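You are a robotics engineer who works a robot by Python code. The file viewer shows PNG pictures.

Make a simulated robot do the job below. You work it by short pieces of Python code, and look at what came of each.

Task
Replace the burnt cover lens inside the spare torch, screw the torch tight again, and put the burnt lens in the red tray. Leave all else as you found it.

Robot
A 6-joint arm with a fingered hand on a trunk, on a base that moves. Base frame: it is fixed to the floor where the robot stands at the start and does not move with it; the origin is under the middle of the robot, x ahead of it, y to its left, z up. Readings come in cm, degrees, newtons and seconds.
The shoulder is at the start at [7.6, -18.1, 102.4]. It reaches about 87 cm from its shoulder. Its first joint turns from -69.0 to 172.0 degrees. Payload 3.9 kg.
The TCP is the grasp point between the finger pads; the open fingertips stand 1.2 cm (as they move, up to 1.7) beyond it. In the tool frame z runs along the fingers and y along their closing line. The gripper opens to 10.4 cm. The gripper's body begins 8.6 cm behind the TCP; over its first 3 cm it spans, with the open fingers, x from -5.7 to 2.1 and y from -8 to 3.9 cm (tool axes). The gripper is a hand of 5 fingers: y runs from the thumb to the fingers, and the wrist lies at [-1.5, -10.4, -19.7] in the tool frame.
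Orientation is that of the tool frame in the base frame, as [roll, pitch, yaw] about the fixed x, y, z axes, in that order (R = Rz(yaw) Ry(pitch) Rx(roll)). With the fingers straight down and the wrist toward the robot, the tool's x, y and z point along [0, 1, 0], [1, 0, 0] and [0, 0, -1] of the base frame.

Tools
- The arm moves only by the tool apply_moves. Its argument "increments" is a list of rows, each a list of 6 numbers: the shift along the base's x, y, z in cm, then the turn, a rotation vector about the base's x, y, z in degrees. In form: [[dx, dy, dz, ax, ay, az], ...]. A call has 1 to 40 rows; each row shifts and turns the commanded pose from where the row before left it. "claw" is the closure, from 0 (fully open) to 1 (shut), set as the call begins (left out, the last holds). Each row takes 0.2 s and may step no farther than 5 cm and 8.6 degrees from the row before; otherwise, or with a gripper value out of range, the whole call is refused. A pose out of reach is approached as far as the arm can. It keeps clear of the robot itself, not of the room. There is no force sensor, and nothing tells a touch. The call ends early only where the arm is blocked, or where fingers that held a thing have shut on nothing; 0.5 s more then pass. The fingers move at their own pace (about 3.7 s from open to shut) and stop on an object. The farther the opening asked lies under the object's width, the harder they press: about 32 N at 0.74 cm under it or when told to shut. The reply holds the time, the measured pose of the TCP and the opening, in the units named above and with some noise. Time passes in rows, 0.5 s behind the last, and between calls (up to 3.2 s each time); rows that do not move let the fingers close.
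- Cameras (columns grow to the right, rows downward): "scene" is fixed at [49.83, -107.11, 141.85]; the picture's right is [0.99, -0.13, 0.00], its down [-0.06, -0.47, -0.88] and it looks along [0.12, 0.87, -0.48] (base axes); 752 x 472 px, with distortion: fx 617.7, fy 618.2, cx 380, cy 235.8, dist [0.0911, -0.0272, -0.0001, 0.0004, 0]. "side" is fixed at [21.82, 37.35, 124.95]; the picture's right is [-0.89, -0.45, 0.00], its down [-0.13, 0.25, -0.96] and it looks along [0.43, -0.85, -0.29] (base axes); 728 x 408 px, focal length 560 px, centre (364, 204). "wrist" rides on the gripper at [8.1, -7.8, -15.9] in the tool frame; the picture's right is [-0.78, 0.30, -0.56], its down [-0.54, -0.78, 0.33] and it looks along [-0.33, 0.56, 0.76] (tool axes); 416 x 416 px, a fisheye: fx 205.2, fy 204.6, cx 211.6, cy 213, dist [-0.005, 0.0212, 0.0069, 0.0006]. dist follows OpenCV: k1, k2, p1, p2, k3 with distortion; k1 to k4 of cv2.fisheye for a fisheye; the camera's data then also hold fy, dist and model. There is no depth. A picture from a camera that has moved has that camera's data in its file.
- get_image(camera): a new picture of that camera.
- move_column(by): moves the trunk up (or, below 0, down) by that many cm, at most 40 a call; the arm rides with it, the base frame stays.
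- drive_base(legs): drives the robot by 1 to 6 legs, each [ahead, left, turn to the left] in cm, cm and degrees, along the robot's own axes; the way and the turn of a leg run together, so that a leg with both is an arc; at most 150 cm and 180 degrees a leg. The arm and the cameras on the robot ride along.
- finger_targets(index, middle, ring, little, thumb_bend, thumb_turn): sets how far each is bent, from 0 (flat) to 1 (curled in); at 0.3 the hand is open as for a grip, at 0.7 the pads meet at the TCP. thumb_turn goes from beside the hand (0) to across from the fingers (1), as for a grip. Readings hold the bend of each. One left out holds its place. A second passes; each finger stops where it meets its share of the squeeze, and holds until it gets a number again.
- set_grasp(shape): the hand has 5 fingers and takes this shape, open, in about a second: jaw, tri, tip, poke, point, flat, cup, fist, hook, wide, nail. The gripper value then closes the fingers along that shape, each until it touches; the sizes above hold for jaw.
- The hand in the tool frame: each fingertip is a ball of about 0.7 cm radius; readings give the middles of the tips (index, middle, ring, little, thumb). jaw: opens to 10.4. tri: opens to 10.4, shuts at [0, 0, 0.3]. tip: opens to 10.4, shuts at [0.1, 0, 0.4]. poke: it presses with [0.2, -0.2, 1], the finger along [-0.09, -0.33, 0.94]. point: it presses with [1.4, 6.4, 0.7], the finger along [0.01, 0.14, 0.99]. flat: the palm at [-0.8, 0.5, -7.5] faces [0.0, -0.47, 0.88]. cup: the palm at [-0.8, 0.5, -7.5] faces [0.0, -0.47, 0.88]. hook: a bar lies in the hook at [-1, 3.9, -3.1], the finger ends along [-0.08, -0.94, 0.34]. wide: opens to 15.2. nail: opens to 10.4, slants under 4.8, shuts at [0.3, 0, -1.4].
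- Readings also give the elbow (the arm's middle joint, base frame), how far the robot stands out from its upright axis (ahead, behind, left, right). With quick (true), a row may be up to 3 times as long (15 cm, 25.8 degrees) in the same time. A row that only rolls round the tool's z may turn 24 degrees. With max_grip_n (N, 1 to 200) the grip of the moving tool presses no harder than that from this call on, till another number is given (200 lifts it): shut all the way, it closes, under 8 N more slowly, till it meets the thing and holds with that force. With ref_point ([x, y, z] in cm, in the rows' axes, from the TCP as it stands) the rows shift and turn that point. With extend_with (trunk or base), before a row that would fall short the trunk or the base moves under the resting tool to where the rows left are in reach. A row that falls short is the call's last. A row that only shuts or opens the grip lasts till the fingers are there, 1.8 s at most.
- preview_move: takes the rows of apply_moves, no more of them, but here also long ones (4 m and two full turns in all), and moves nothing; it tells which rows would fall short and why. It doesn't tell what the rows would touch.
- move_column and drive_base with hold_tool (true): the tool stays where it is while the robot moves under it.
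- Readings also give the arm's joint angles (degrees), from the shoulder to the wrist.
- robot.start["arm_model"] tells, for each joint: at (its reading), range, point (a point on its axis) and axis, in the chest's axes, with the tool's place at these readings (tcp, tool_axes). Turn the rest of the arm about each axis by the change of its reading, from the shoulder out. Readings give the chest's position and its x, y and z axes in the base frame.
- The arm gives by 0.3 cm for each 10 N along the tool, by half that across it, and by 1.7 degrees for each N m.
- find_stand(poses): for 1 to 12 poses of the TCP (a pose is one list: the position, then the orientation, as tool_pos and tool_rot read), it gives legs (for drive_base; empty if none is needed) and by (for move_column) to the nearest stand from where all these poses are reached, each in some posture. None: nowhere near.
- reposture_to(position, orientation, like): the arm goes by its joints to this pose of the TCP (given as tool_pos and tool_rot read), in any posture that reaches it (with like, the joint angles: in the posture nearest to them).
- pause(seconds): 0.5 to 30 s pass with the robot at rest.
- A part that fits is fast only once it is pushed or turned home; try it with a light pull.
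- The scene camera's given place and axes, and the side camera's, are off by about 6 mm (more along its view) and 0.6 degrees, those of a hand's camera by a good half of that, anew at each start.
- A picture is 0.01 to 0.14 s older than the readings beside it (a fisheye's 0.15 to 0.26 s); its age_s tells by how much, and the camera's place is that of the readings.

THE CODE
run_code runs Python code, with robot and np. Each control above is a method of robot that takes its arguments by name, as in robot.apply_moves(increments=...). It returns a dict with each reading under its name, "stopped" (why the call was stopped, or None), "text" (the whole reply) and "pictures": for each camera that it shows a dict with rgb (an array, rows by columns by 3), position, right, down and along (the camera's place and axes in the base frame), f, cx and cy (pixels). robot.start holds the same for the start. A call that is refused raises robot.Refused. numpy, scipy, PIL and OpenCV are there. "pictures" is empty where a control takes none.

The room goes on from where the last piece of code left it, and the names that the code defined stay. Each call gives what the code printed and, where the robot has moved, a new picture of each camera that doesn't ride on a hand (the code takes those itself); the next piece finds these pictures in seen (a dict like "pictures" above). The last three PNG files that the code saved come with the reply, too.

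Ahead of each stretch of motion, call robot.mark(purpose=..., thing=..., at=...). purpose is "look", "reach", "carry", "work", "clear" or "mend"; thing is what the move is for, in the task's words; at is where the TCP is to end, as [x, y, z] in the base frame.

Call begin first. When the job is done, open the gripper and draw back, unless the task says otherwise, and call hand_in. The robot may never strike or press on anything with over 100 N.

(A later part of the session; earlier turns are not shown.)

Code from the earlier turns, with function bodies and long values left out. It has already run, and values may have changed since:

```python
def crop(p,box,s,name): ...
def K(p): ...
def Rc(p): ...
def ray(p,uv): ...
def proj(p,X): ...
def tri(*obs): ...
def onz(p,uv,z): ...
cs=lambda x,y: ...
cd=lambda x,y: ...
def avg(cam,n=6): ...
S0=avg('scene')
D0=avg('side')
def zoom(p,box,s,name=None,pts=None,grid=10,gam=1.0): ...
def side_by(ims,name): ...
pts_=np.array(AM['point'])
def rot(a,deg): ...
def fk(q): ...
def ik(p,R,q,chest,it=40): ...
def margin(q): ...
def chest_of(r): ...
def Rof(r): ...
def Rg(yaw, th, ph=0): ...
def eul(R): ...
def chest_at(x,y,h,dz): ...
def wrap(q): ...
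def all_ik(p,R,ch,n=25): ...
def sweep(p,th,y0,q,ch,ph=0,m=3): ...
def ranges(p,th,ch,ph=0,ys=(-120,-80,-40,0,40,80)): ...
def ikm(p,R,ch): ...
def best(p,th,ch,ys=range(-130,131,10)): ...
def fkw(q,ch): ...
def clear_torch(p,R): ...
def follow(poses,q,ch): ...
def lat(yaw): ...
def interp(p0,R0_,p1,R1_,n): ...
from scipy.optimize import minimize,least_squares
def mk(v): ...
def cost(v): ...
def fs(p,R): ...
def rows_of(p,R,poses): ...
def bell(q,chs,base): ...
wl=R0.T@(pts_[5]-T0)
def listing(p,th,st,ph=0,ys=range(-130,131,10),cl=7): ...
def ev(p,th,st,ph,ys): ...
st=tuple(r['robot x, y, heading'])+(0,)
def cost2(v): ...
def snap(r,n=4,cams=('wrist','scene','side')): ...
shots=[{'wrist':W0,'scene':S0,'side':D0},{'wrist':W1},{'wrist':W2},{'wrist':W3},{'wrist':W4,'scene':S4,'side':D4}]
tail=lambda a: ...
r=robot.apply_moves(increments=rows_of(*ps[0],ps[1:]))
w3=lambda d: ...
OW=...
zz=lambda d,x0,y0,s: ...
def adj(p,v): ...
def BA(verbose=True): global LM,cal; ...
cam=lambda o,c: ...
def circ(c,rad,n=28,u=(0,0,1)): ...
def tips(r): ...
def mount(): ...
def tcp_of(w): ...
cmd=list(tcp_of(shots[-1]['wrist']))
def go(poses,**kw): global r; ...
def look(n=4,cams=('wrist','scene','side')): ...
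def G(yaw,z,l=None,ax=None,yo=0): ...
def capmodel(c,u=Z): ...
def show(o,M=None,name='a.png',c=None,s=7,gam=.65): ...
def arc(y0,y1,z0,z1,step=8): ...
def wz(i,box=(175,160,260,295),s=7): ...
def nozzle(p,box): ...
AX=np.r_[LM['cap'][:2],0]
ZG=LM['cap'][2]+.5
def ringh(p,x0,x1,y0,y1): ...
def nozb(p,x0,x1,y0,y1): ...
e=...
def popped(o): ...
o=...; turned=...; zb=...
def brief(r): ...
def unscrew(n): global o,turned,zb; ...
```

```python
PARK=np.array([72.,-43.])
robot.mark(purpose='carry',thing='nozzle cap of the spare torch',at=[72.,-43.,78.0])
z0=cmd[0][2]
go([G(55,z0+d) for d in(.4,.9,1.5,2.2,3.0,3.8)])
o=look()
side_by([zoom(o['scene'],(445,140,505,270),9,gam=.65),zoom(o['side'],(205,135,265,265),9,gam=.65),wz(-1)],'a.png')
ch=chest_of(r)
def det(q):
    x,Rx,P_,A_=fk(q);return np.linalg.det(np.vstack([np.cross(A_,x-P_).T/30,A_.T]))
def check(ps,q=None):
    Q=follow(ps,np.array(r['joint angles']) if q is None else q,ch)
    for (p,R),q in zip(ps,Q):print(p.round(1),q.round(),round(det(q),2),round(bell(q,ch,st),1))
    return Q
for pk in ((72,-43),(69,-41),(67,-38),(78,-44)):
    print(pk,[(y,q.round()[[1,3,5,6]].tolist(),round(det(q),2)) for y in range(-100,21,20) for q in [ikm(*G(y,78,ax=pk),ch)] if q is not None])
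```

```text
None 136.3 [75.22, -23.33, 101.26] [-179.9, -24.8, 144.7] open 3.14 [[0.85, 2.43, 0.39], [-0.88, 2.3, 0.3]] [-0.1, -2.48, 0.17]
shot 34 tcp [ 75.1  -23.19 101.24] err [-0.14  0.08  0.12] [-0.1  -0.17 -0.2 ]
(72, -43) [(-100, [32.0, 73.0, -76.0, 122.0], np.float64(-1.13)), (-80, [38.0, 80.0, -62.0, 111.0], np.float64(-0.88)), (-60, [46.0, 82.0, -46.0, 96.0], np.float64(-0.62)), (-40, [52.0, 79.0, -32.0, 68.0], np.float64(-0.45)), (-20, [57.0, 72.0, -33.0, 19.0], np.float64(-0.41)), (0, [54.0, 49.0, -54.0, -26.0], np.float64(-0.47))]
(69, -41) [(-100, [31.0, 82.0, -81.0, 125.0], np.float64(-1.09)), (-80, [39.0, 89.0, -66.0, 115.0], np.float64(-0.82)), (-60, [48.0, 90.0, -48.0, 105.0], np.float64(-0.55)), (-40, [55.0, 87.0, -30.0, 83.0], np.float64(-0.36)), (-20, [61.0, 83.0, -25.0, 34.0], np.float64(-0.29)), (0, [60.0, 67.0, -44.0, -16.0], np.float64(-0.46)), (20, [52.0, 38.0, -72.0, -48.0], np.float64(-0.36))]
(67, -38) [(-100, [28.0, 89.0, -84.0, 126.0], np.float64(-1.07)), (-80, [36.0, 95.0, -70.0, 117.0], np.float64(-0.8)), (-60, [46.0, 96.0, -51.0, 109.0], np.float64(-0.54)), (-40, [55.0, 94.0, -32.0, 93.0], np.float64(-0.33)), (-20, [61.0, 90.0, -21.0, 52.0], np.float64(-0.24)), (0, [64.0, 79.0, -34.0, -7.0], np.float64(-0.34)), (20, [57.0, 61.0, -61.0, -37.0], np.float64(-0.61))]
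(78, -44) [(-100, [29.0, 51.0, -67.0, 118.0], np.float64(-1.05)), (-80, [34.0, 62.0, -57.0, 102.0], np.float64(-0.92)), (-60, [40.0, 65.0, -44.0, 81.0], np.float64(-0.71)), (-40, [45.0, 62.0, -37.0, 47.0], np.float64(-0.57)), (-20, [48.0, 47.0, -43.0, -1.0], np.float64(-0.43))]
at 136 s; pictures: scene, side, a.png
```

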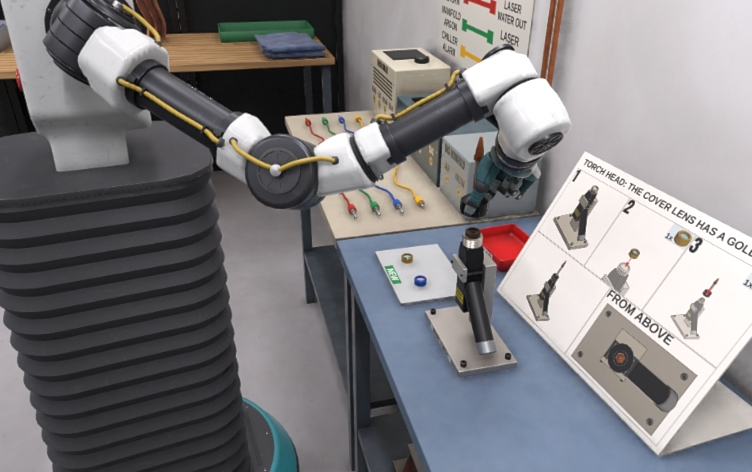

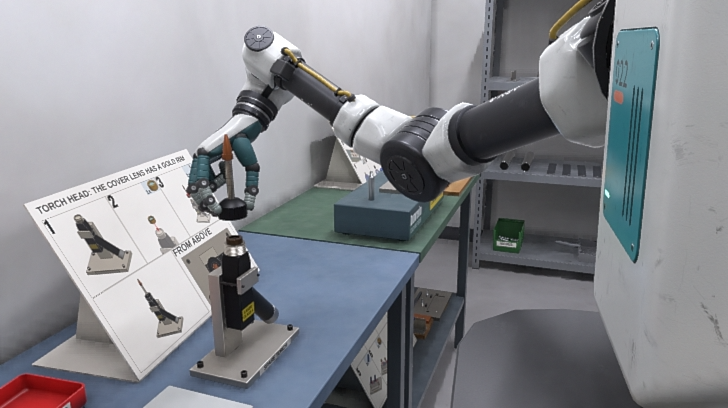

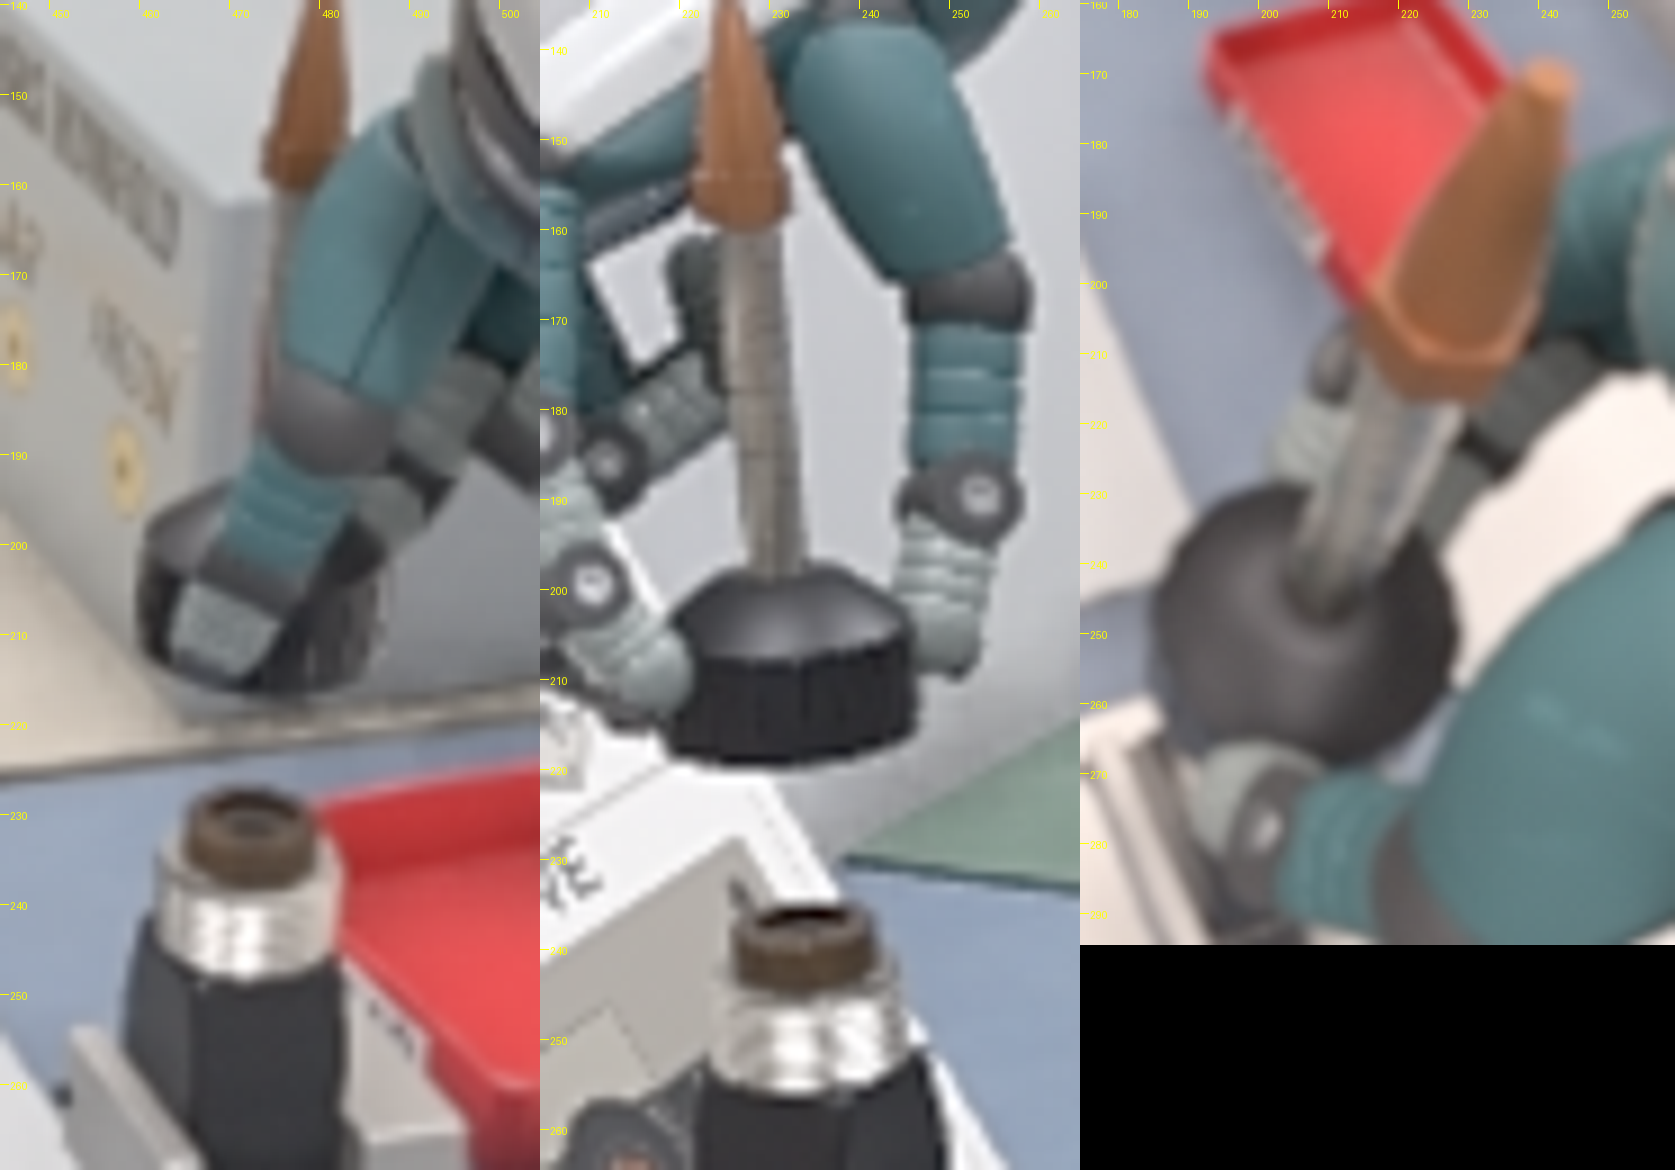

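```python
Sc,Dc=adj(S0,cal['scene']),adj(D0,cal['side'])
s7=lambda x,y:(365+x/7-.5,230+y/7-.5);d7=lambda x,y:(125+x/7-.5,310+y/7-.5)
print(tri((Sc,s7(418,568)),(Dc,d7(852,512))),tri((Sc,s7(420,595)),(Dc,d7(855,552))))
print(tri((Sc,s7(662,997)),(Dc,d7(1220,125))),tri((Sc,s7(662,1031)),(Dc,d7(1220,160))))
PARK=np.array([73.,-43.])
sm=lambda s,a=0,b=1:(lambda t:t*t*(3-2*t))(np.clip((s-a)/(b-a),0,1))
z1=cmd[0][2];ps=[]
for s in np.linspace(0,1,19)[1:]:
    xy=AX[:2]+(PARK-AX[:2])*sm(s,0,.8)
    ps.append(G(55-110*s,z1+(79.3-z1)*sm(s,.25,1),ax=xy))
Q=check(ps)
```

```text
(array([ 69.31, -16.91,  77.21]), [0.02, 0.02]) (array([ 69.35, -16.89,  76.3 ]), [0.04, 0.04])
(array([ 71.51, -33.77,  77.24]), [0.04, 0.04]) (array([ 71.57, -33.78,  76.26]), [0.04, 0.04])
[ 75.2 -23.6 101.1] [  47.   45.    0.   70.   79. -104.  -25.] -0.89 20.5
[ 75.1 -24.3 101.1] [ 42.  48.   0.  75.  82. -99. -19.] -0.87 20.6
[ 75.  -25.5 101.1] [ 37.  52.   0.  79.  84. -93. -13.] -0.82 20.9
[ 74.8 -27.  101.1] [ 32.  57.   0.  82.  86. -86.  -8.] -0.73 21.3
[ 74.6 -28.8 101. ] [ 27.  62.   0.  84.  89. -79.  -4.] -0.62 21.7
[ 74.4 -30.8 100.4] [ 20.  67.   0.  86.  92. -71.   0.] -0.49 22.2
[ 74.1 -32.8  99.2] [ 11.  73.   0.  88.  96. -61.   4.] -0.35 22.5
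[ 73.9 -34.9  97.5] [  1.  79.   0.  88. 100. -50.   7.] -0.22 22.8
[ 73.7 -36.9  95.5] [ -9.  85.   0.  88. 104. -38.  11.] -0.11 22.8
[ 73.5 -38.7  93.2] [-18.  88.   0.  88. 105. -28.  15.] -0.05 22.8
[ 73.3 -40.3  90.8] [-20.  85.   0.  88.  95. -24.  27.] -0.05 22.8
[ 73.1 -41.6  88.4] [-18.  78.   0.  87.  78. -26.  39.] -0.11 22.7
[ 73.  -42.6  86.1] [-15.  71.   0.  86.  64. -28.  49.] -0.19 22.2
[ 72.9 -43.1  83.9] [-13.  65.   0.  84.  52. -31.  58.] -0.28 21.5
[ 72.9 -43.1  82.1] [-11.  59.   0.  83.  40. -33.  67.] -0.37 20.7
[ 72.9 -43.1  80.6] [ -9.  54.   0.  82.  30. -36.  75.] -0.44 19.8
[ 72.9 -43.1  79.6] [ -7.  51.   0.  82.  22. -40.  82.] -0.51 19.1
[ 72.9 -43.1  79.3] [ -6.  48.   0.  82.  16. -44.  89.] -0.57 18.5
at 136 s; pictures: none, as the robot has not moved
```

```python
PARK=np.array([72.,-42.]);YP=-65;ZT=76.3
ps=[]
for s in np.linspace(0,1,21)[1:]:
    xy=AX[:2]+(PARK-AX[:2])*sm(s,.1,.9)
    ps.append(G(55+(YP-55)*min(1,s/.75),z1+(79.0-z1)*sm(s,.35,1),ax=xy))
Q=check(ps)
print(tri((Sc,s7(850,790)),(Dc,cd(1050,660))),tri((Sc,s7(760,365)),(Dc,cd(975,590))))
```

```text
IK fail
IK fail
IK fail
IK fail
IK fail
IK fail
[ 75.2 -23.3 101.1] [  45.   45.    0.   72.   80. -102.  -22.] -0.9 20.4
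[ 75.2 -23.3 101.1] [ 39.  49.   0.  79.  82. -95. -13.] -0.87 20.5
[ 75.2 -23.5 101.1] [ 33.  53.   0.  86.  82. -87.  -4.] -0.79 20.7
[ 75.  -24.1 101.1] [ 27.  57.   0.  92.  82. -79.   5.] -0.66 21.1
[ 74.9 -25.1 101.1] [ 20.  63.   0.  97.  82. -70.  15.] -0.5 21.6
[ 74.7 -26.3 101.1] [ 11.  70.   0. 101.  80. -60.  25.] -0.32 22.3
[ 74.4 -27.7 101.1] [ -2.  83.   0. 105.  81. -44.  40.] -0.07 22.8
[ 74.1 -29.3 100.7] [  8.  67.   0. 107.  68. -60.  44.] -0.3 21.9
[ 73.8 -31.   99.7] [  6.  67.   0. 110.  63. -60.  52.] -0.27 21.9
[ 73.5 -32.7  98.1] [  4.  65.   0. 112.  59. -60.  58.] -0.27 21.6
[ 73.2 -34.5  96.1] [  1.  63.   0. 113.  54. -60.  64.] -0.28 21.3
[ 72.9 -36.1  93.8] [-33.  93.   0. 109.  36. -32. 114.] 0.13 22.8
[ 72.6 -37.7  91.3] [-29.  82.   0. 106.  26. -44. 119.] 0.03 22.8
[ 72.4 -39.1  88.8] [-44.  95.   0. 101.  16. -40. 149.] 0.2 22.8
[ 72.2 -40.3  86.3] [-56. 105.   0.  98.  14. -40. 170.] 0.34 22.8
[ 72.  -41.2  84. ] [-63. 109.   0.  93.   8. -36. 181.] 0.37 22.8
[ 71.9 -41.8  82. ] [-69. 112.   0.  89.   4. -33. 191.] 0.39 22.8
[ 71.9 -42.1  80.4] [-74. 115.   0.  86.   0. -32. 199.] 0.41 22.8
[ 71.9 -42.1  79.4] [-77. 117.   0.  84.  -2. -31. 204.] 0.42 22.8
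[ 71.9 -42.1  79. ] [-78. 118.   0.  83.  -2. -31. 205.] 0.43 22.8
(array([ 75.84, -32.26,  81.31]), [0.12, 0.12]) (array([ 74.69, -25.69,  87.93]), [0.65, 0.65])
at 136 s; pictures: none, as the robot has not moved
```

```python
def segd(W,a,b):
    a=np.array(a,float);b=np.array(b,float);t=np.clip((W-a)@(b-a)/((b-a)@(b-a)),0,1);return np.linalg.norm(W-a-np.outer(t,b-a),axis=1)
cn=np.cross(LM['cBR']-LM['cBL'],LM['cTL']-LM['cBL']);cn/=np.linalg.norm(cn);cn*=-np.sign(cn[0])
cu=(LM['cBR']-LM['cBL']);cv_=(LM['cTL']-LM['cBL'])
def obst(W,parked=False):
    d=[segd(W,AX+[0,0,78],AX+[0,0,95])-2.0,segd(W,[76,-23,78],[76,-23,88.5])-4.5,segd(W,[75,-25,88],[76.3,-34,80])-2]
    a=np.clip((W-LM['cBL'])@cu/(cu@cu),0,1);b=np.clip((W-LM['cBL'])@cv_/(cv_@cv_),0,1)
    d.append(np.linalg.norm(W-LM['cBL']-np.outer(a,cu)-np.outer(b,cv_),axis=1))
    if parked: d+= [segd(W,[*PARK,77],[*PARK,88])-.8,segd(W,[*PARK,76],[*PARK,77.5])-2.2]
    return np.min(d,0)
HP=np.array([[.85,3,.4,.8],[-.9,3,.4,.8],[0,-3,.3,.9],[1.2,5,-3,1],[-1,5.3,-3,1],[1.2,3,-7,1.3],[-4.5,2,-7,1.3],[.5,-2,-9.5,1.8],[0,-4,-3.5,1.2],[0,-4.5,-7,2],[-3,3.2,-3,1],[-4.8,2,-3.8,1],[-2.7,.5,-3.3,1],[8.1,-7.8,-15.9,3],[-1.5,-10.4,-19.7,7],[-1.5,-6.5,-14,4.5]])
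def hclear(p,R,parked=False,held=None):
    d=(obst(p+HP[:,:3]@R.T,parked)-HP[:,3]).min()
    if held: d=min(d,obst((p+[0,0,-.5])[None],parked)[0]-held)
    return d
def pose5(v): return np.array(v[:3]),Rg(v[3],v[4],v[5] if len(v)>5 else 0)
def bez(a,b,c,d,n): return [(1-s)**3*a+3*s*(1-s)**2*b+3*s*s*(1-s)*c+s**3*d for s in np.linspace(0,1,n+1)[1:]]
def plan(a,d,b0,c0,q,free=(0,1,2,3),n=12,cl=2.5,parked=False,held=None,dmin=.27,bmin=7.5):
    a,d,b0,c0=[np.array(x,float) for x in(a,d,b0,c0)];free=list(free);sc=np.array([1,1,1,.15,.15,.15])[:len(a)]
    def mkp(v):
        b=b0.copy();c=c0.copy();b[free]+=v[:len(free)]/sc[free];c[free]+=v[len(free):]/sc[free];return b,c
    need=lambda s:min(cl,hclear(*pose5(a),parked,held)+15*s,hclear(*pose5(d),parked,held)+15*(1-s))
    nd=[need(s) for s in np.linspace(0,1,n+1)[1:]]
    def f(v):
        V=bez(a,*mkp(v),d,n);o=list(v*.08);qq=q.copy()
        for k,w in enumerate(V):
            p,R=pose5(w);q2,ok=ik(p,R,qq,ch,12);dd=det(q2)
            wc=ch[1].T@(p+R@wl-ch[0])-pts_[1];rr=np.linalg.norm(wc)
            if ok and dd<-.1: qq=q2
            o+=[20*max(0,dmin-abs(dd) if ok else dmin+.02*(-wc[1]-rr*rr/66)),max(0,nd[k]-hclear(p,R,parked,held))*2,max(0,bmin-bell(qq,ch,st)),.5*max(0,5-margin(qq))]
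        return np.array(o)
    s=least_squares(f,np.zeros(2*len(free)),diff_step=None,x_scale=1,max_nfev=25,jac=lambda v:np.array([(f(v+.15*e)-f0)/.15 for f0 in [f(v)] for e in np.eye(len(v))]).T)
    return (a,*mkp(s.x),d)
def sample(B,lin=2.2,angm=7.5):
    V=[B[0]]+bez(*B,200);V=np.array(V);dv=np.diff(V,axis=0)
    t=np.r_[0,np.cumsum(np.hypot(np.linalg.norm(dv[:,:3],axis=1)/lin,np.linalg.norm(dv[:,3:],axis=1)/angm))]
    n=int(np.ceil(t[-1]));return [pose5([np.interp(x,t,V[:,j]) for j in range(V.shape[1])]) for x in np.linspace(0,t[-1],n+1)[1:]]
PARK=np.array([72.,-42.]);YP=-15
a=np.r_[cmd[0],55,25];d=np.r_[G(YP,79,ax=PARK)[0],YP,25]
B=plan(a,d,a+[0,-8,0,-20,0],d+[0,0,8,15,0],np.array(r['joint angles']),held=2.4)
ps=sample(B);Q=check(ps);print([round(hclear(*x,held=2.4),1) for x in ps],B)
```

```text
[ 75.2 -25.  101.7] [  50.   45.    0.   65.   78. -107.  -29.] -0.84 20.8
[ 75.1 -26.8 101.9] [  48.   48.    0.   66.   80. -105.  -27.] -0.82 21.1
[ 75.  -28.6 101.6] [  45.   51.    0.   67.   82. -101.  -25.] -0.79 21.3
[ 74.8 -30.2 101. ] [ 42.  54.   0.  68.  85. -97. -23.] -0.76 21.4
[ 74.6 -31.7 100.1] [ 37.  57.   0.  70.  87. -92. -21.] -0.72 21.5
[ 74.3 -33.1  99. ] [ 33.  59.   0.  71.  90. -87. -19.] -0.68 21.7
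[ 74.1 -34.3  97.7] [ 28.  62.   0.  72.  92. -81. -17.] -0.63 21.8
[ 73.8 -35.5  96.3] [ 23.  64.   0.  73.  94. -75. -15.] -0.58 21.9
[ 73.6 -36.6  94.8] [ 18.  66.   0.  73.  96. -70. -14.] -0.53 22.0
[ 73.3 -37.6  93.3] [ 13.  68.   0.  74.  98. -64. -12.] -0.48 22.1
[ 73.1 -38.5  91.7] [  9.  69.   0.  74.  98. -59. -10.] -0.44 22.1
[ 72.9 -39.3  90. ] [  5.  69.   0.  75.  99. -54.  -8.] -0.41 22.1
[ 72.7 -40.   88.3] [  2.  69.   0.  75.  98. -49.  -6.] -0.39 22.1
[ 72.5 -40.7  86.5] [  0.  68.   0.  75.  96. -46.  -3.] -0.38 21.9
[ 72.3 -41.3  84.7] [ -1.  66.   0.  74.  93. -42.   0.] -0.37 21.7
[ 72.1 -41.7  82.8] [ -2.  64.   0.  74.  89. -40.   4.] -0.38 21.4
[ 72.  -42.   80.9] [ -3.  61.   0.  73.  84. -37.   7.] -0.39 21.1
[ 72.  -42.1  79. ] [ -2.  58.   0.  72.  79. -35.  12.] -0.41 20.5
[np.float64(2.1), np.float64(3.0), np.float64(3.7), np.float64(4.5), np.float64(5.2), np.float64(5.8), np.float64(6.7), np.float64(7.7), np.float64(8.1), np.float64(7.8), np.float64(7.2), np.float64(6.7), np.float64(6.0), np.float64(5.4), np.float64(4.9), np.float64(4.7), np.float64(4.7), np.float64(4.9)] (array([ 75.23, -23.27, 101.12,  55.  ,  25.  ]), array([ 75.28, -33.16, 105.9 ,  35.  ,  25.  ]), array([ 71.97, -42.29,  87.43,   0.  ,  25.  ]), array([ 71.97, -42.12,  79.  , -15.  ,  25.  ]))
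at 136 s; pictures: none, as the robot has not moved
```

```python
go(ps)
o=look()
c=np.r_[PARK,cmd[0][2]-.4]
show(o,capmodel(c),'a.png',c=c+[0,0,4])
zoom(o['wrist'],(0,0,416,416),3,'b.png',grid=0)
```

```text
None 141.1 [71.96, -42.12, 79.18] [-179.8, -25.0, 74.8] open 3.12 [[0.85, 2.43, 0.39], [-0.95, 2.24, 0.41]] [-0.05, -2.46, 0.21]
shot 35 tcp [ 72.12 -42.04  79.17] err [0.15 0.07 0.17] [-0.11  0.09 -0.04]
at 141 s; pictures: scene, side, a.png, b.png
```

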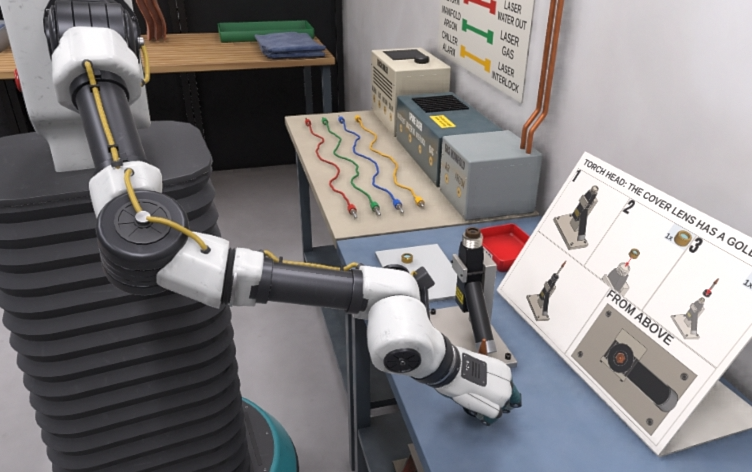

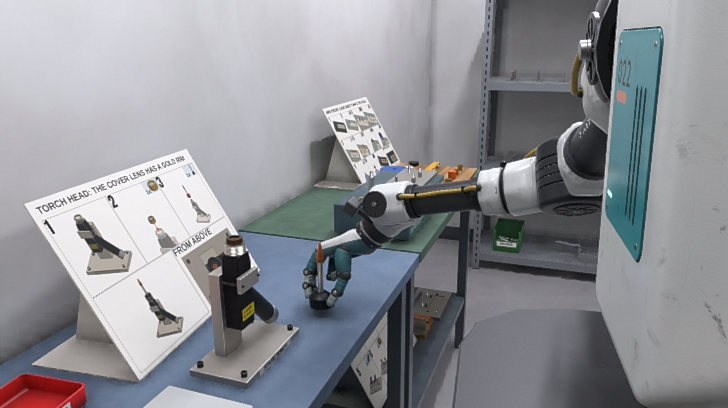

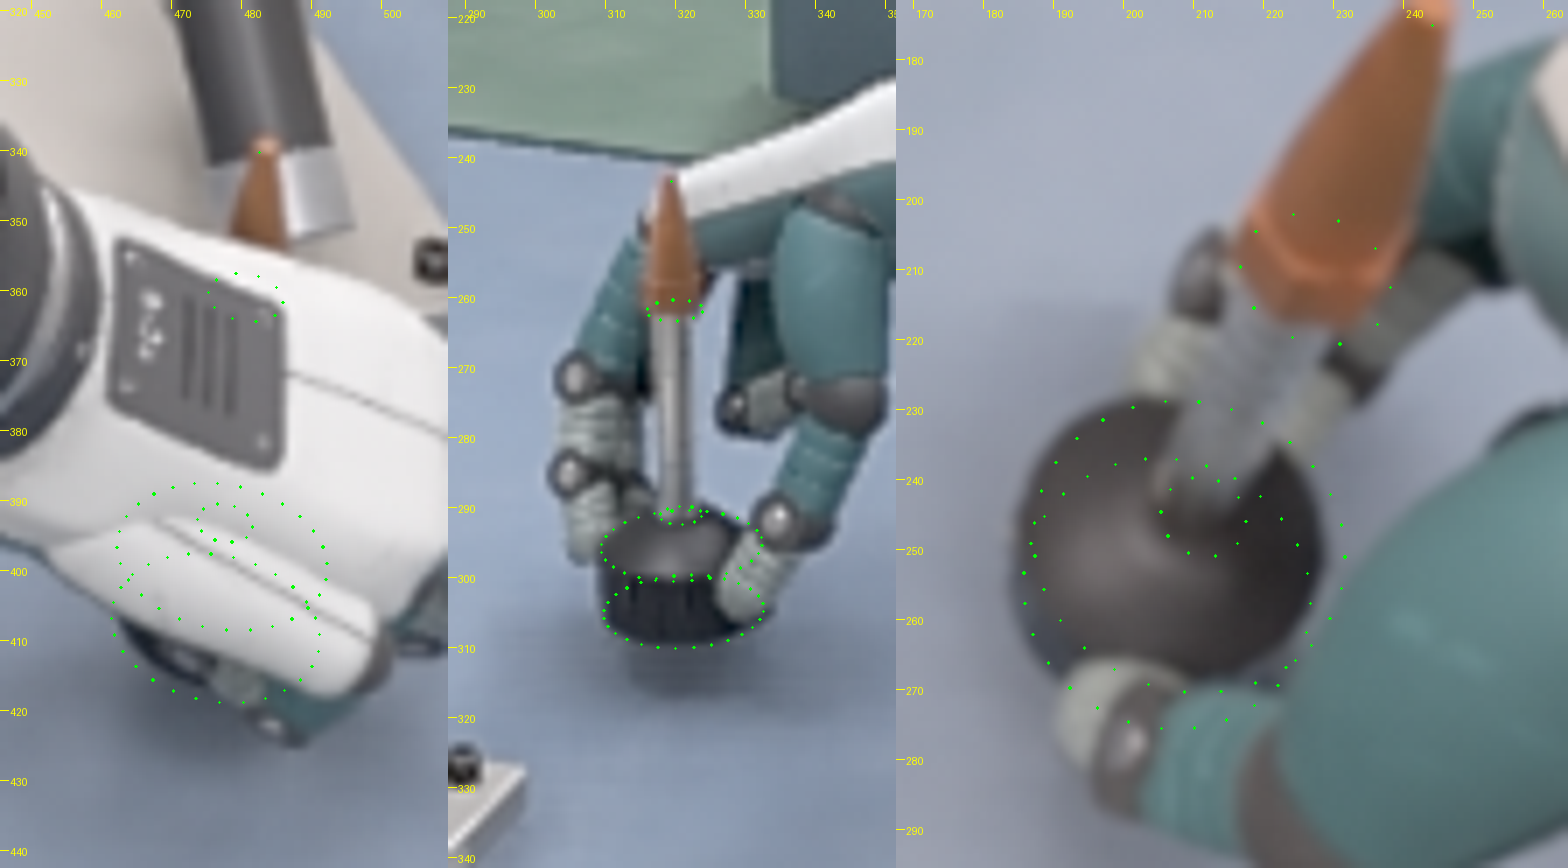

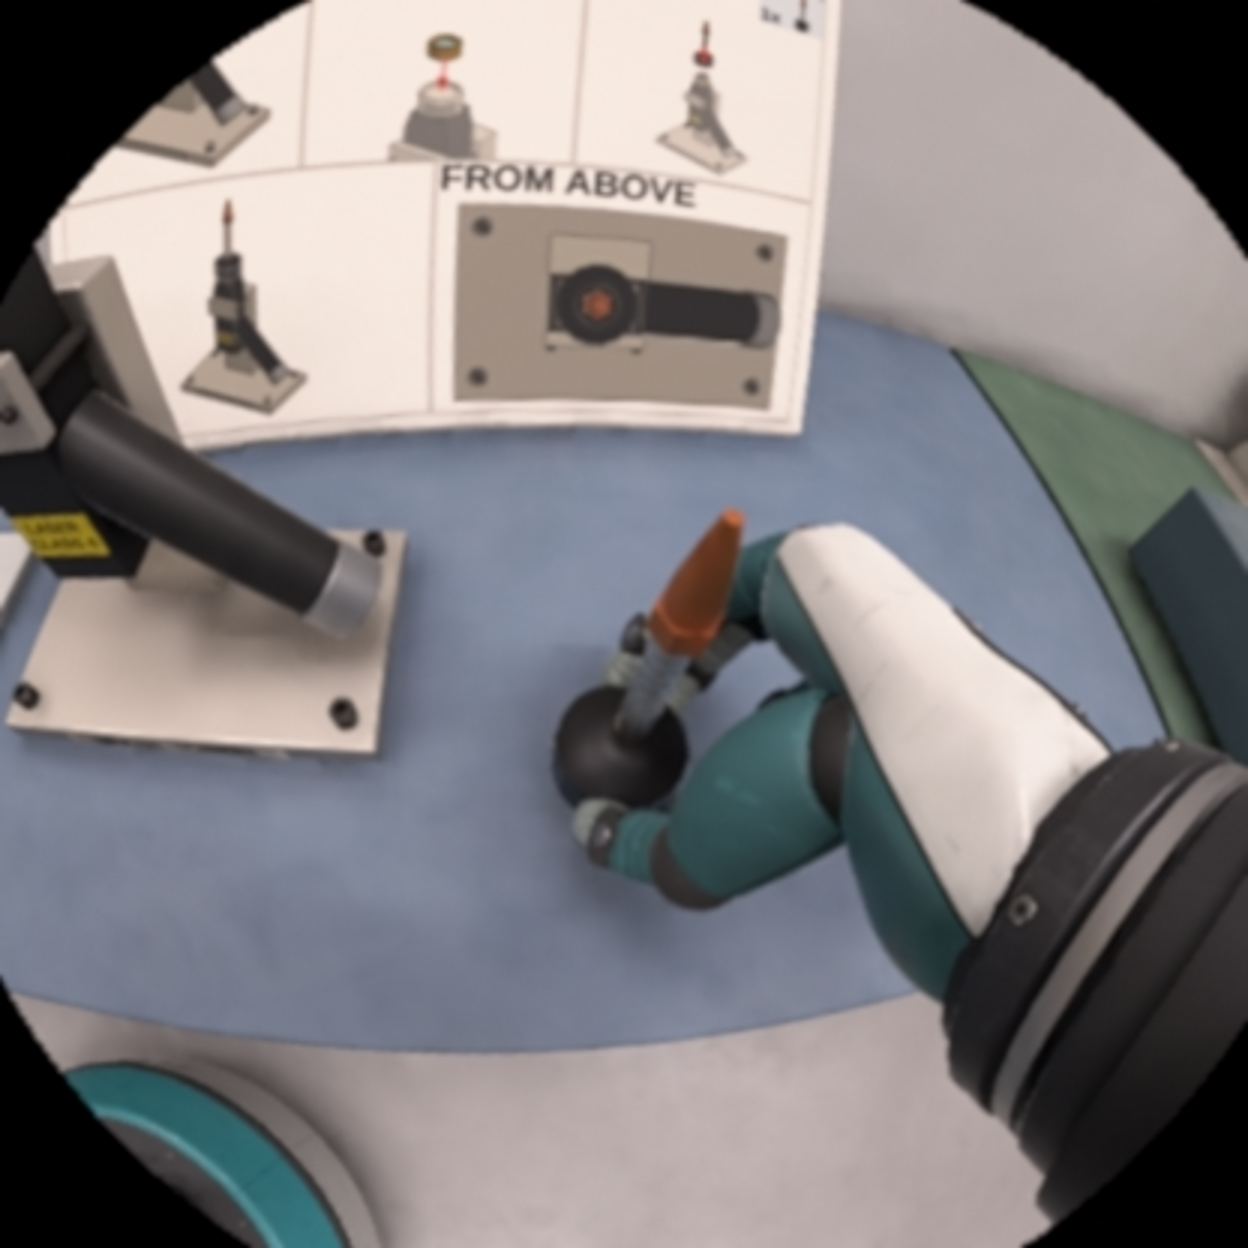

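```python
OW[35]=w3(dict(bFR=(343,713),bBR=(374,544),bFL=(26,696),cBR=(802,433)))
n0=nozzle(o['side'],(310,235,328,275))
go([G(YP,z,ax=PARK) for z in(78.5,78.1,77.8,77.6,77.48)])
o=look()
n1=nozzle(o['side'],(310,235,328,280));print(n0,n1,(n1-n0)[1]/(proj(Dc,[*PARK,86])[0,1]-proj(Dc,[*PARK,87])[0,1]))
c=np.r_[PARK,77.25]
show(o,capmodel(c),'a.png',c=c+[0,0,4])
```

```text
None 142.4 [72.1, -42.15, 77.67] [-179.8, -25.0, 74.8] open 3.12 [[0.85, 2.43, 0.39], [-0.95, 2.24, 0.41]] [-0.05, -2.46, 0.21]
shot 36 tcp [ 72.06 -42.01  77.8 ] err [0.09 0.11 0.32] [-0.06  0.13 -0.1 ]
[319.54 254.88] [319.63 262.87] 1.5417090231039994
at 142 s; pictures: scene, side, a.png
```

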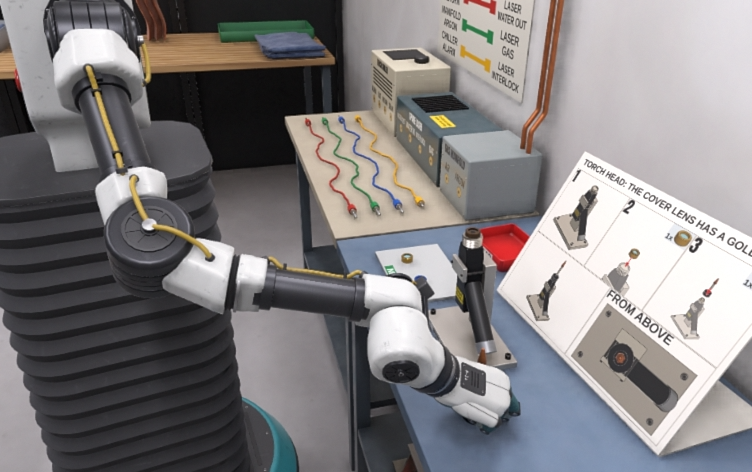

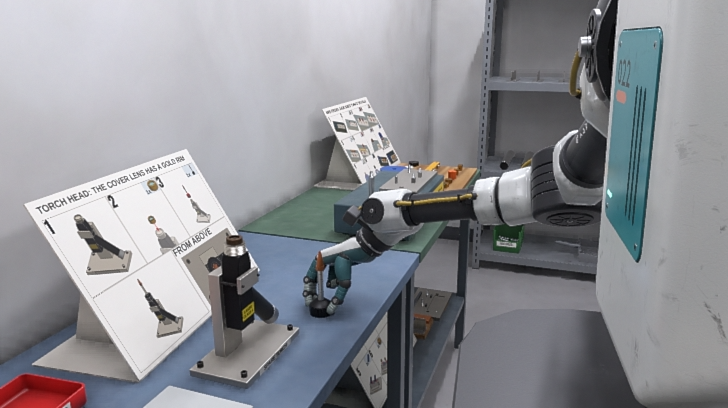

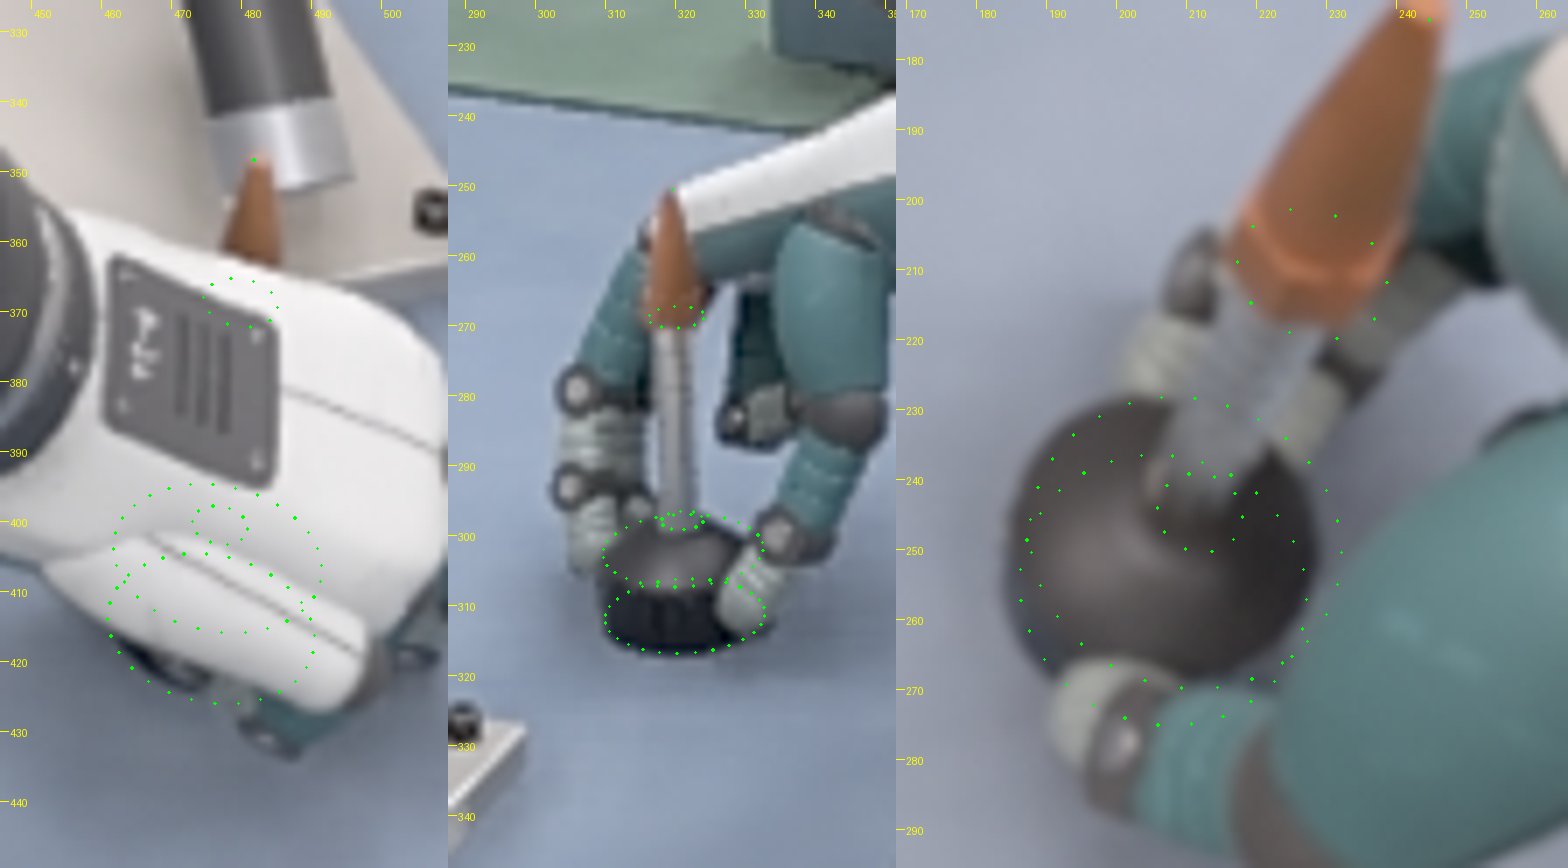

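```python
go([G(YP,z,ax=PARK) for z in(77.38,77.28,77.2)])
o=look()
n2=nozzle(o['side'],(310,235,328,280));print(n2,(n2-n1)[1]/(proj(Dc,[*PARK,86])[0,1]-proj(Dc,[*PARK,87])[0,1]))
side_by([wz(-2),wz(-1)],'a.png')
```

```text
None 143.1 [72.17, -42.2, 77.51] [-179.9, -24.9, 74.9] open 3.12 [[0.85, 2.43, 0.39], [-0.88, 2.32, 0.37]] [0.11, -2.51, 0.18]
shot 37 tcp [ 71.99 -42.05  77.61] err [0.02 0.07 0.41] [-0.15  0.03 -0.01]
[319.03 263.49] 0.11917950342091525
at 143 s; pictures: scene, side, a.png
```

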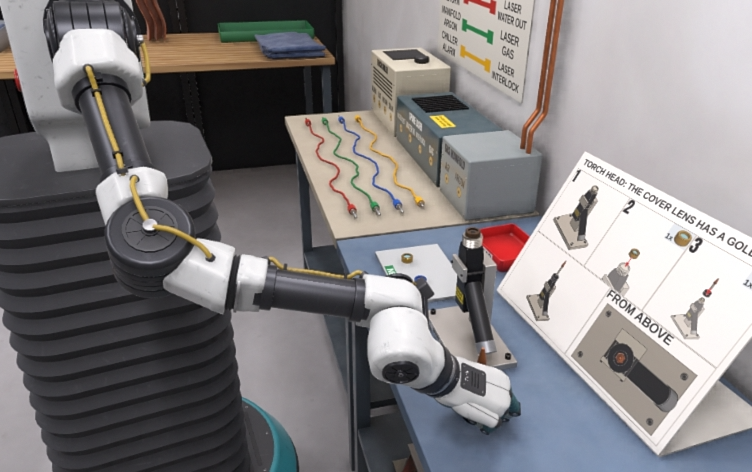

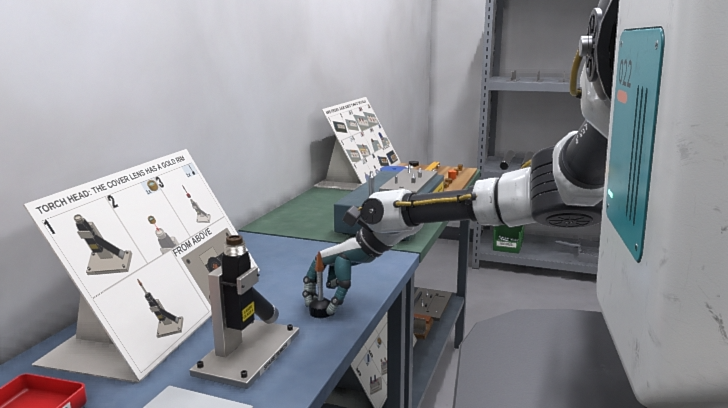

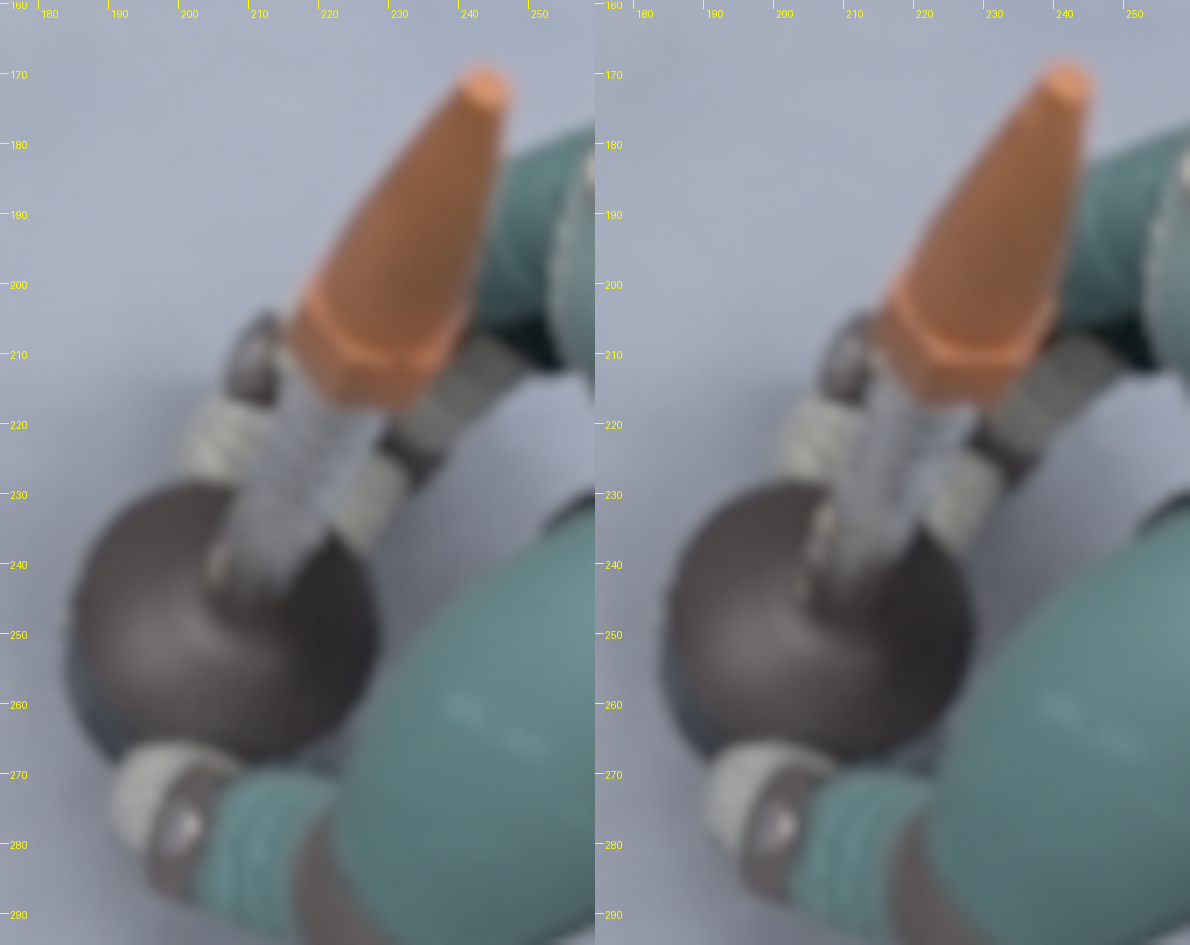

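```python
BA(False);print(cal,LM['cap'],LM['gold'],LM['mFL'])
AX=np.r_[LM['cap'][:2],0]
Sc,Dc=adj(S0,cal['scene']),adj(D0,cal['side'])
def mean_shots(c,ids):
    p=dict(shots[ids[0]][c]);p['rgb']=np.mean([shots[i][c]['rgb'] for i in ids],0);return p
Sb,Db=mean_shots('scene',[35,36,37]),mean_shots('side',[35,36,37])
ZL=96.62;ZN=95.8
M=np.vstack([circ(AX+[0,0,ZL],1.17,20),circ(AX+[0,0,ZN],1.17,20),circ(AX+[0,0,ZN],1.55,28)])
side_by([zoom(Sb,(457,220,487,252),22,gam=.7,pts=proj(Sc,M)),zoom(Db,(219,228,249,260),22,gam=.7,pts=proj(Dc,M))],'a.png')
M=np.vstack([circ(LM['gold']+[0,0,.6],1.17,20),circ(LM['gold']-[0,0,.6],1.17,20)])
side_by([zoom(S0,(395,248,419,268),24,gam=.9,pts=proj(Sc,M)),zoom(shots[35]['wrist'],(128,5,172,58),12,gam=1.3)],'b.png')
```

```text
{'wrist': array([-0.06,  0.04, -0.  , -0.15,  0.19, -0.03]), 'scene': array([-0.03,  0.1 ,  0.63,  0.2 , -0.37, -0.37]), 'side': array([-0.25,  0.25,  0.18,  0.07, -0.39,  0.24])} [ 75.12 -23.2   95.89] [69.16  1.6  77.53] [63.04  6.08 76.9 ]
at 143 s; pictures: a.png, b.png
```

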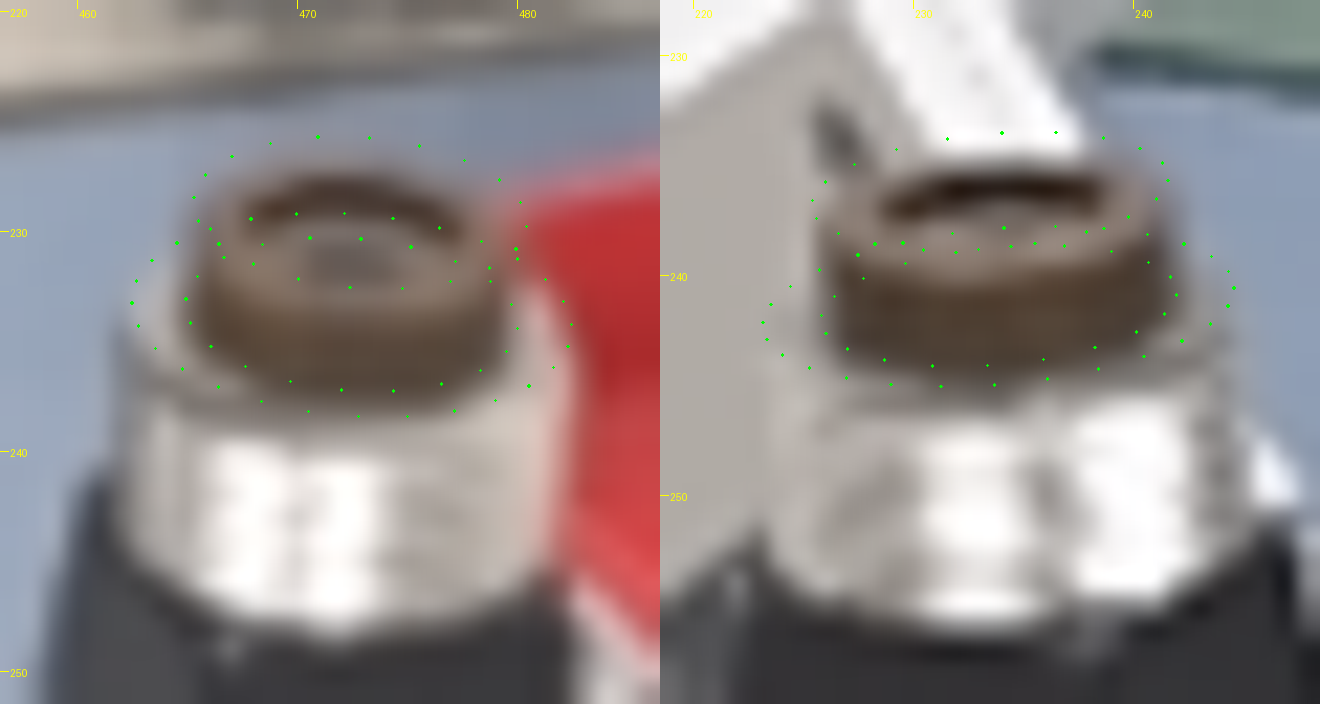

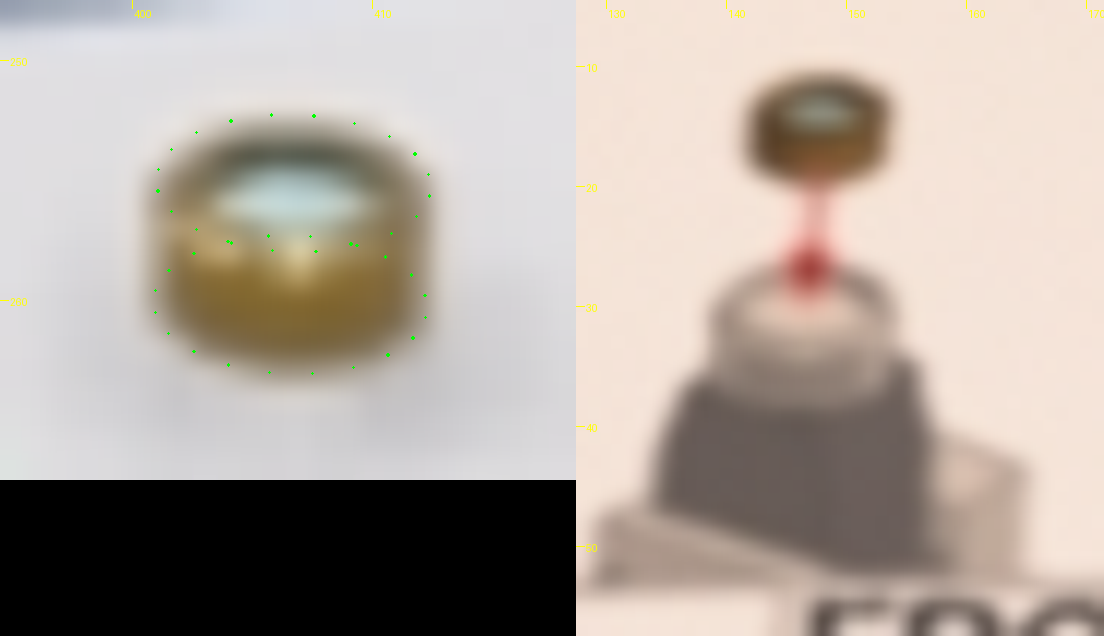

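```python
ZL=96.46;ZN=95.62;YL=15
robot.mark(purpose='clear',thing='nozzle cap of the spare torch',at=[72.,-42.,90.])
go([G(YP,77.35,ax=PARK)]*4,claw=.47)
o=look()
ch=chest_of(r)
up=[G(YP+dy,z,ax=PARK) for dy,z in((0,78.2),(1,79.8),(4,82),(9,84.5),(15,87),(21,89.5))]
Q=check(up)
a=np.r_[up[-1][0],YP+21,25];d=np.r_[AX[:2],99.2,YL,0]
B=plan(a,d,a+[0,0,10,25,-3],d+[0,-5,3,15,3],Q[-1],parked=True)
ps=sample(B,2.5);Q=check(ps,Q[-1]);print([round(hclear(*x,parked=True),1) for x in up+ps],B)
c=np.r_[PARK,77.05]
show(o,capmodel(c),'a.png',c=c+[0,0,4])
```

```text
None 144.4 [72.06, -42.23, 77.51] [179.9, -24.8, 74.9] open 5.8 [[0.98, 3.47, 0.35], [-0.79, 3.94, 0.34]] [0.01, -3.59, 0.31]
shot 38 tcp [ 71.99 -42.11  77.55] err [0.02 0.01 0.2 ] [-0.21 -0.01 -0.06]
[ 72.  -42.1  78.2] [ -1.  56.   0.  71.  78. -36.  10.] -0.44 20.3
[ 72.  -42.1  79.8] [ -2.  59.   0.  73.  80. -36.  11.] -0.41 20.8
[ 72.  -42.1  82. ] [ -3.  63.   0.  75.  85. -37.   8.] -0.37 21.3
[ 72.  -42.1  84.5] [ -3.  67.   0.  74.  93. -41.   1.] -0.36 21.8
[ 72.  -42.1  87. ] [  1.  69.   0.  72.  99. -48.  -7.] -0.38 22.1
[ 72.  -42.1  89.5] [  6.  70.   0.  69. 102. -56. -14.] -0.41 22.2
[ 72.1 -41.9  91.4] [ 10.  70.   0.  68. 102. -61. -17.] -0.44 22.3
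[ 72.2 -41.4  93.2] [ 13.  70.   0.  68. 100. -66. -19.] -0.45 22.3
[ 72.4 -40.4  95. ] [ 16.  70.   0.  71.  99. -69. -19.] -0.46 22.3
[ 72.7 -39.1  96.6] [ 17.  70.   0.  74.  97. -70. -18.] -0.46 22.4
[ 73.1 -37.5  97.9] [ 17.  70.   0.  79.  94. -71. -16.] -0.45 22.4
[ 73.5 -35.6  99. ] [ 17.  70.   0.  84.  91. -71. -13.] -0.43 22.4
[ 73.9 -33.5  99.9] [ 18.  69.   0.  89.  86. -71.  -8.] -0.43 22.3
[ 74.3 -31.4 100.4] [ 18.  67.   0.  95.  79. -72.  -3.] -0.44 22.1
[ 74.7 -29.2 100.7] [ 20.  63.   0.  99.  71. -75.   1.] -0.47 21.6
[ 75.  -27.  100.6] [ 21.  57.   0. 103.  62. -79.   6.] -0.51 21.0
[ 75.1 -25.  100.1] [ 22.  51.   0. 106.  52. -83.   9.] -0.56 19.9
[ 75.1 -23.2  99.2] [ 23.  44.   0. 108.  42. -87.  12.] -0.61 18.4
[np.float64(-0.1), np.float64(0.5), np.float64(1.3), np.float64(1.3), np.float64(1.3), np.float64(1.5), np.float64(2.5), np.float64(4.0), np.float64(5.5), np.float64(7.1), np.float64(8.7), np.float64(8.2), np.float64(6.7), np.float64(5.3), np.float64(4.1), np.float64(3.2), np.float64(2.6), np.float64(2.0)] (array([ 72.01, -42.12,  89.5 ,   6.  ,  25.  ]), array([ 72.05, -42.11,  99.56,  30.96,  22.  ]), array([ 75.53, -28.14, 102.91,  29.56,   3.  ]), array([ 75.12, -23.2 ,  99.2 ,  15.  ,   0.  ]))
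at 144 s; pictures: scene, side, a.png
```

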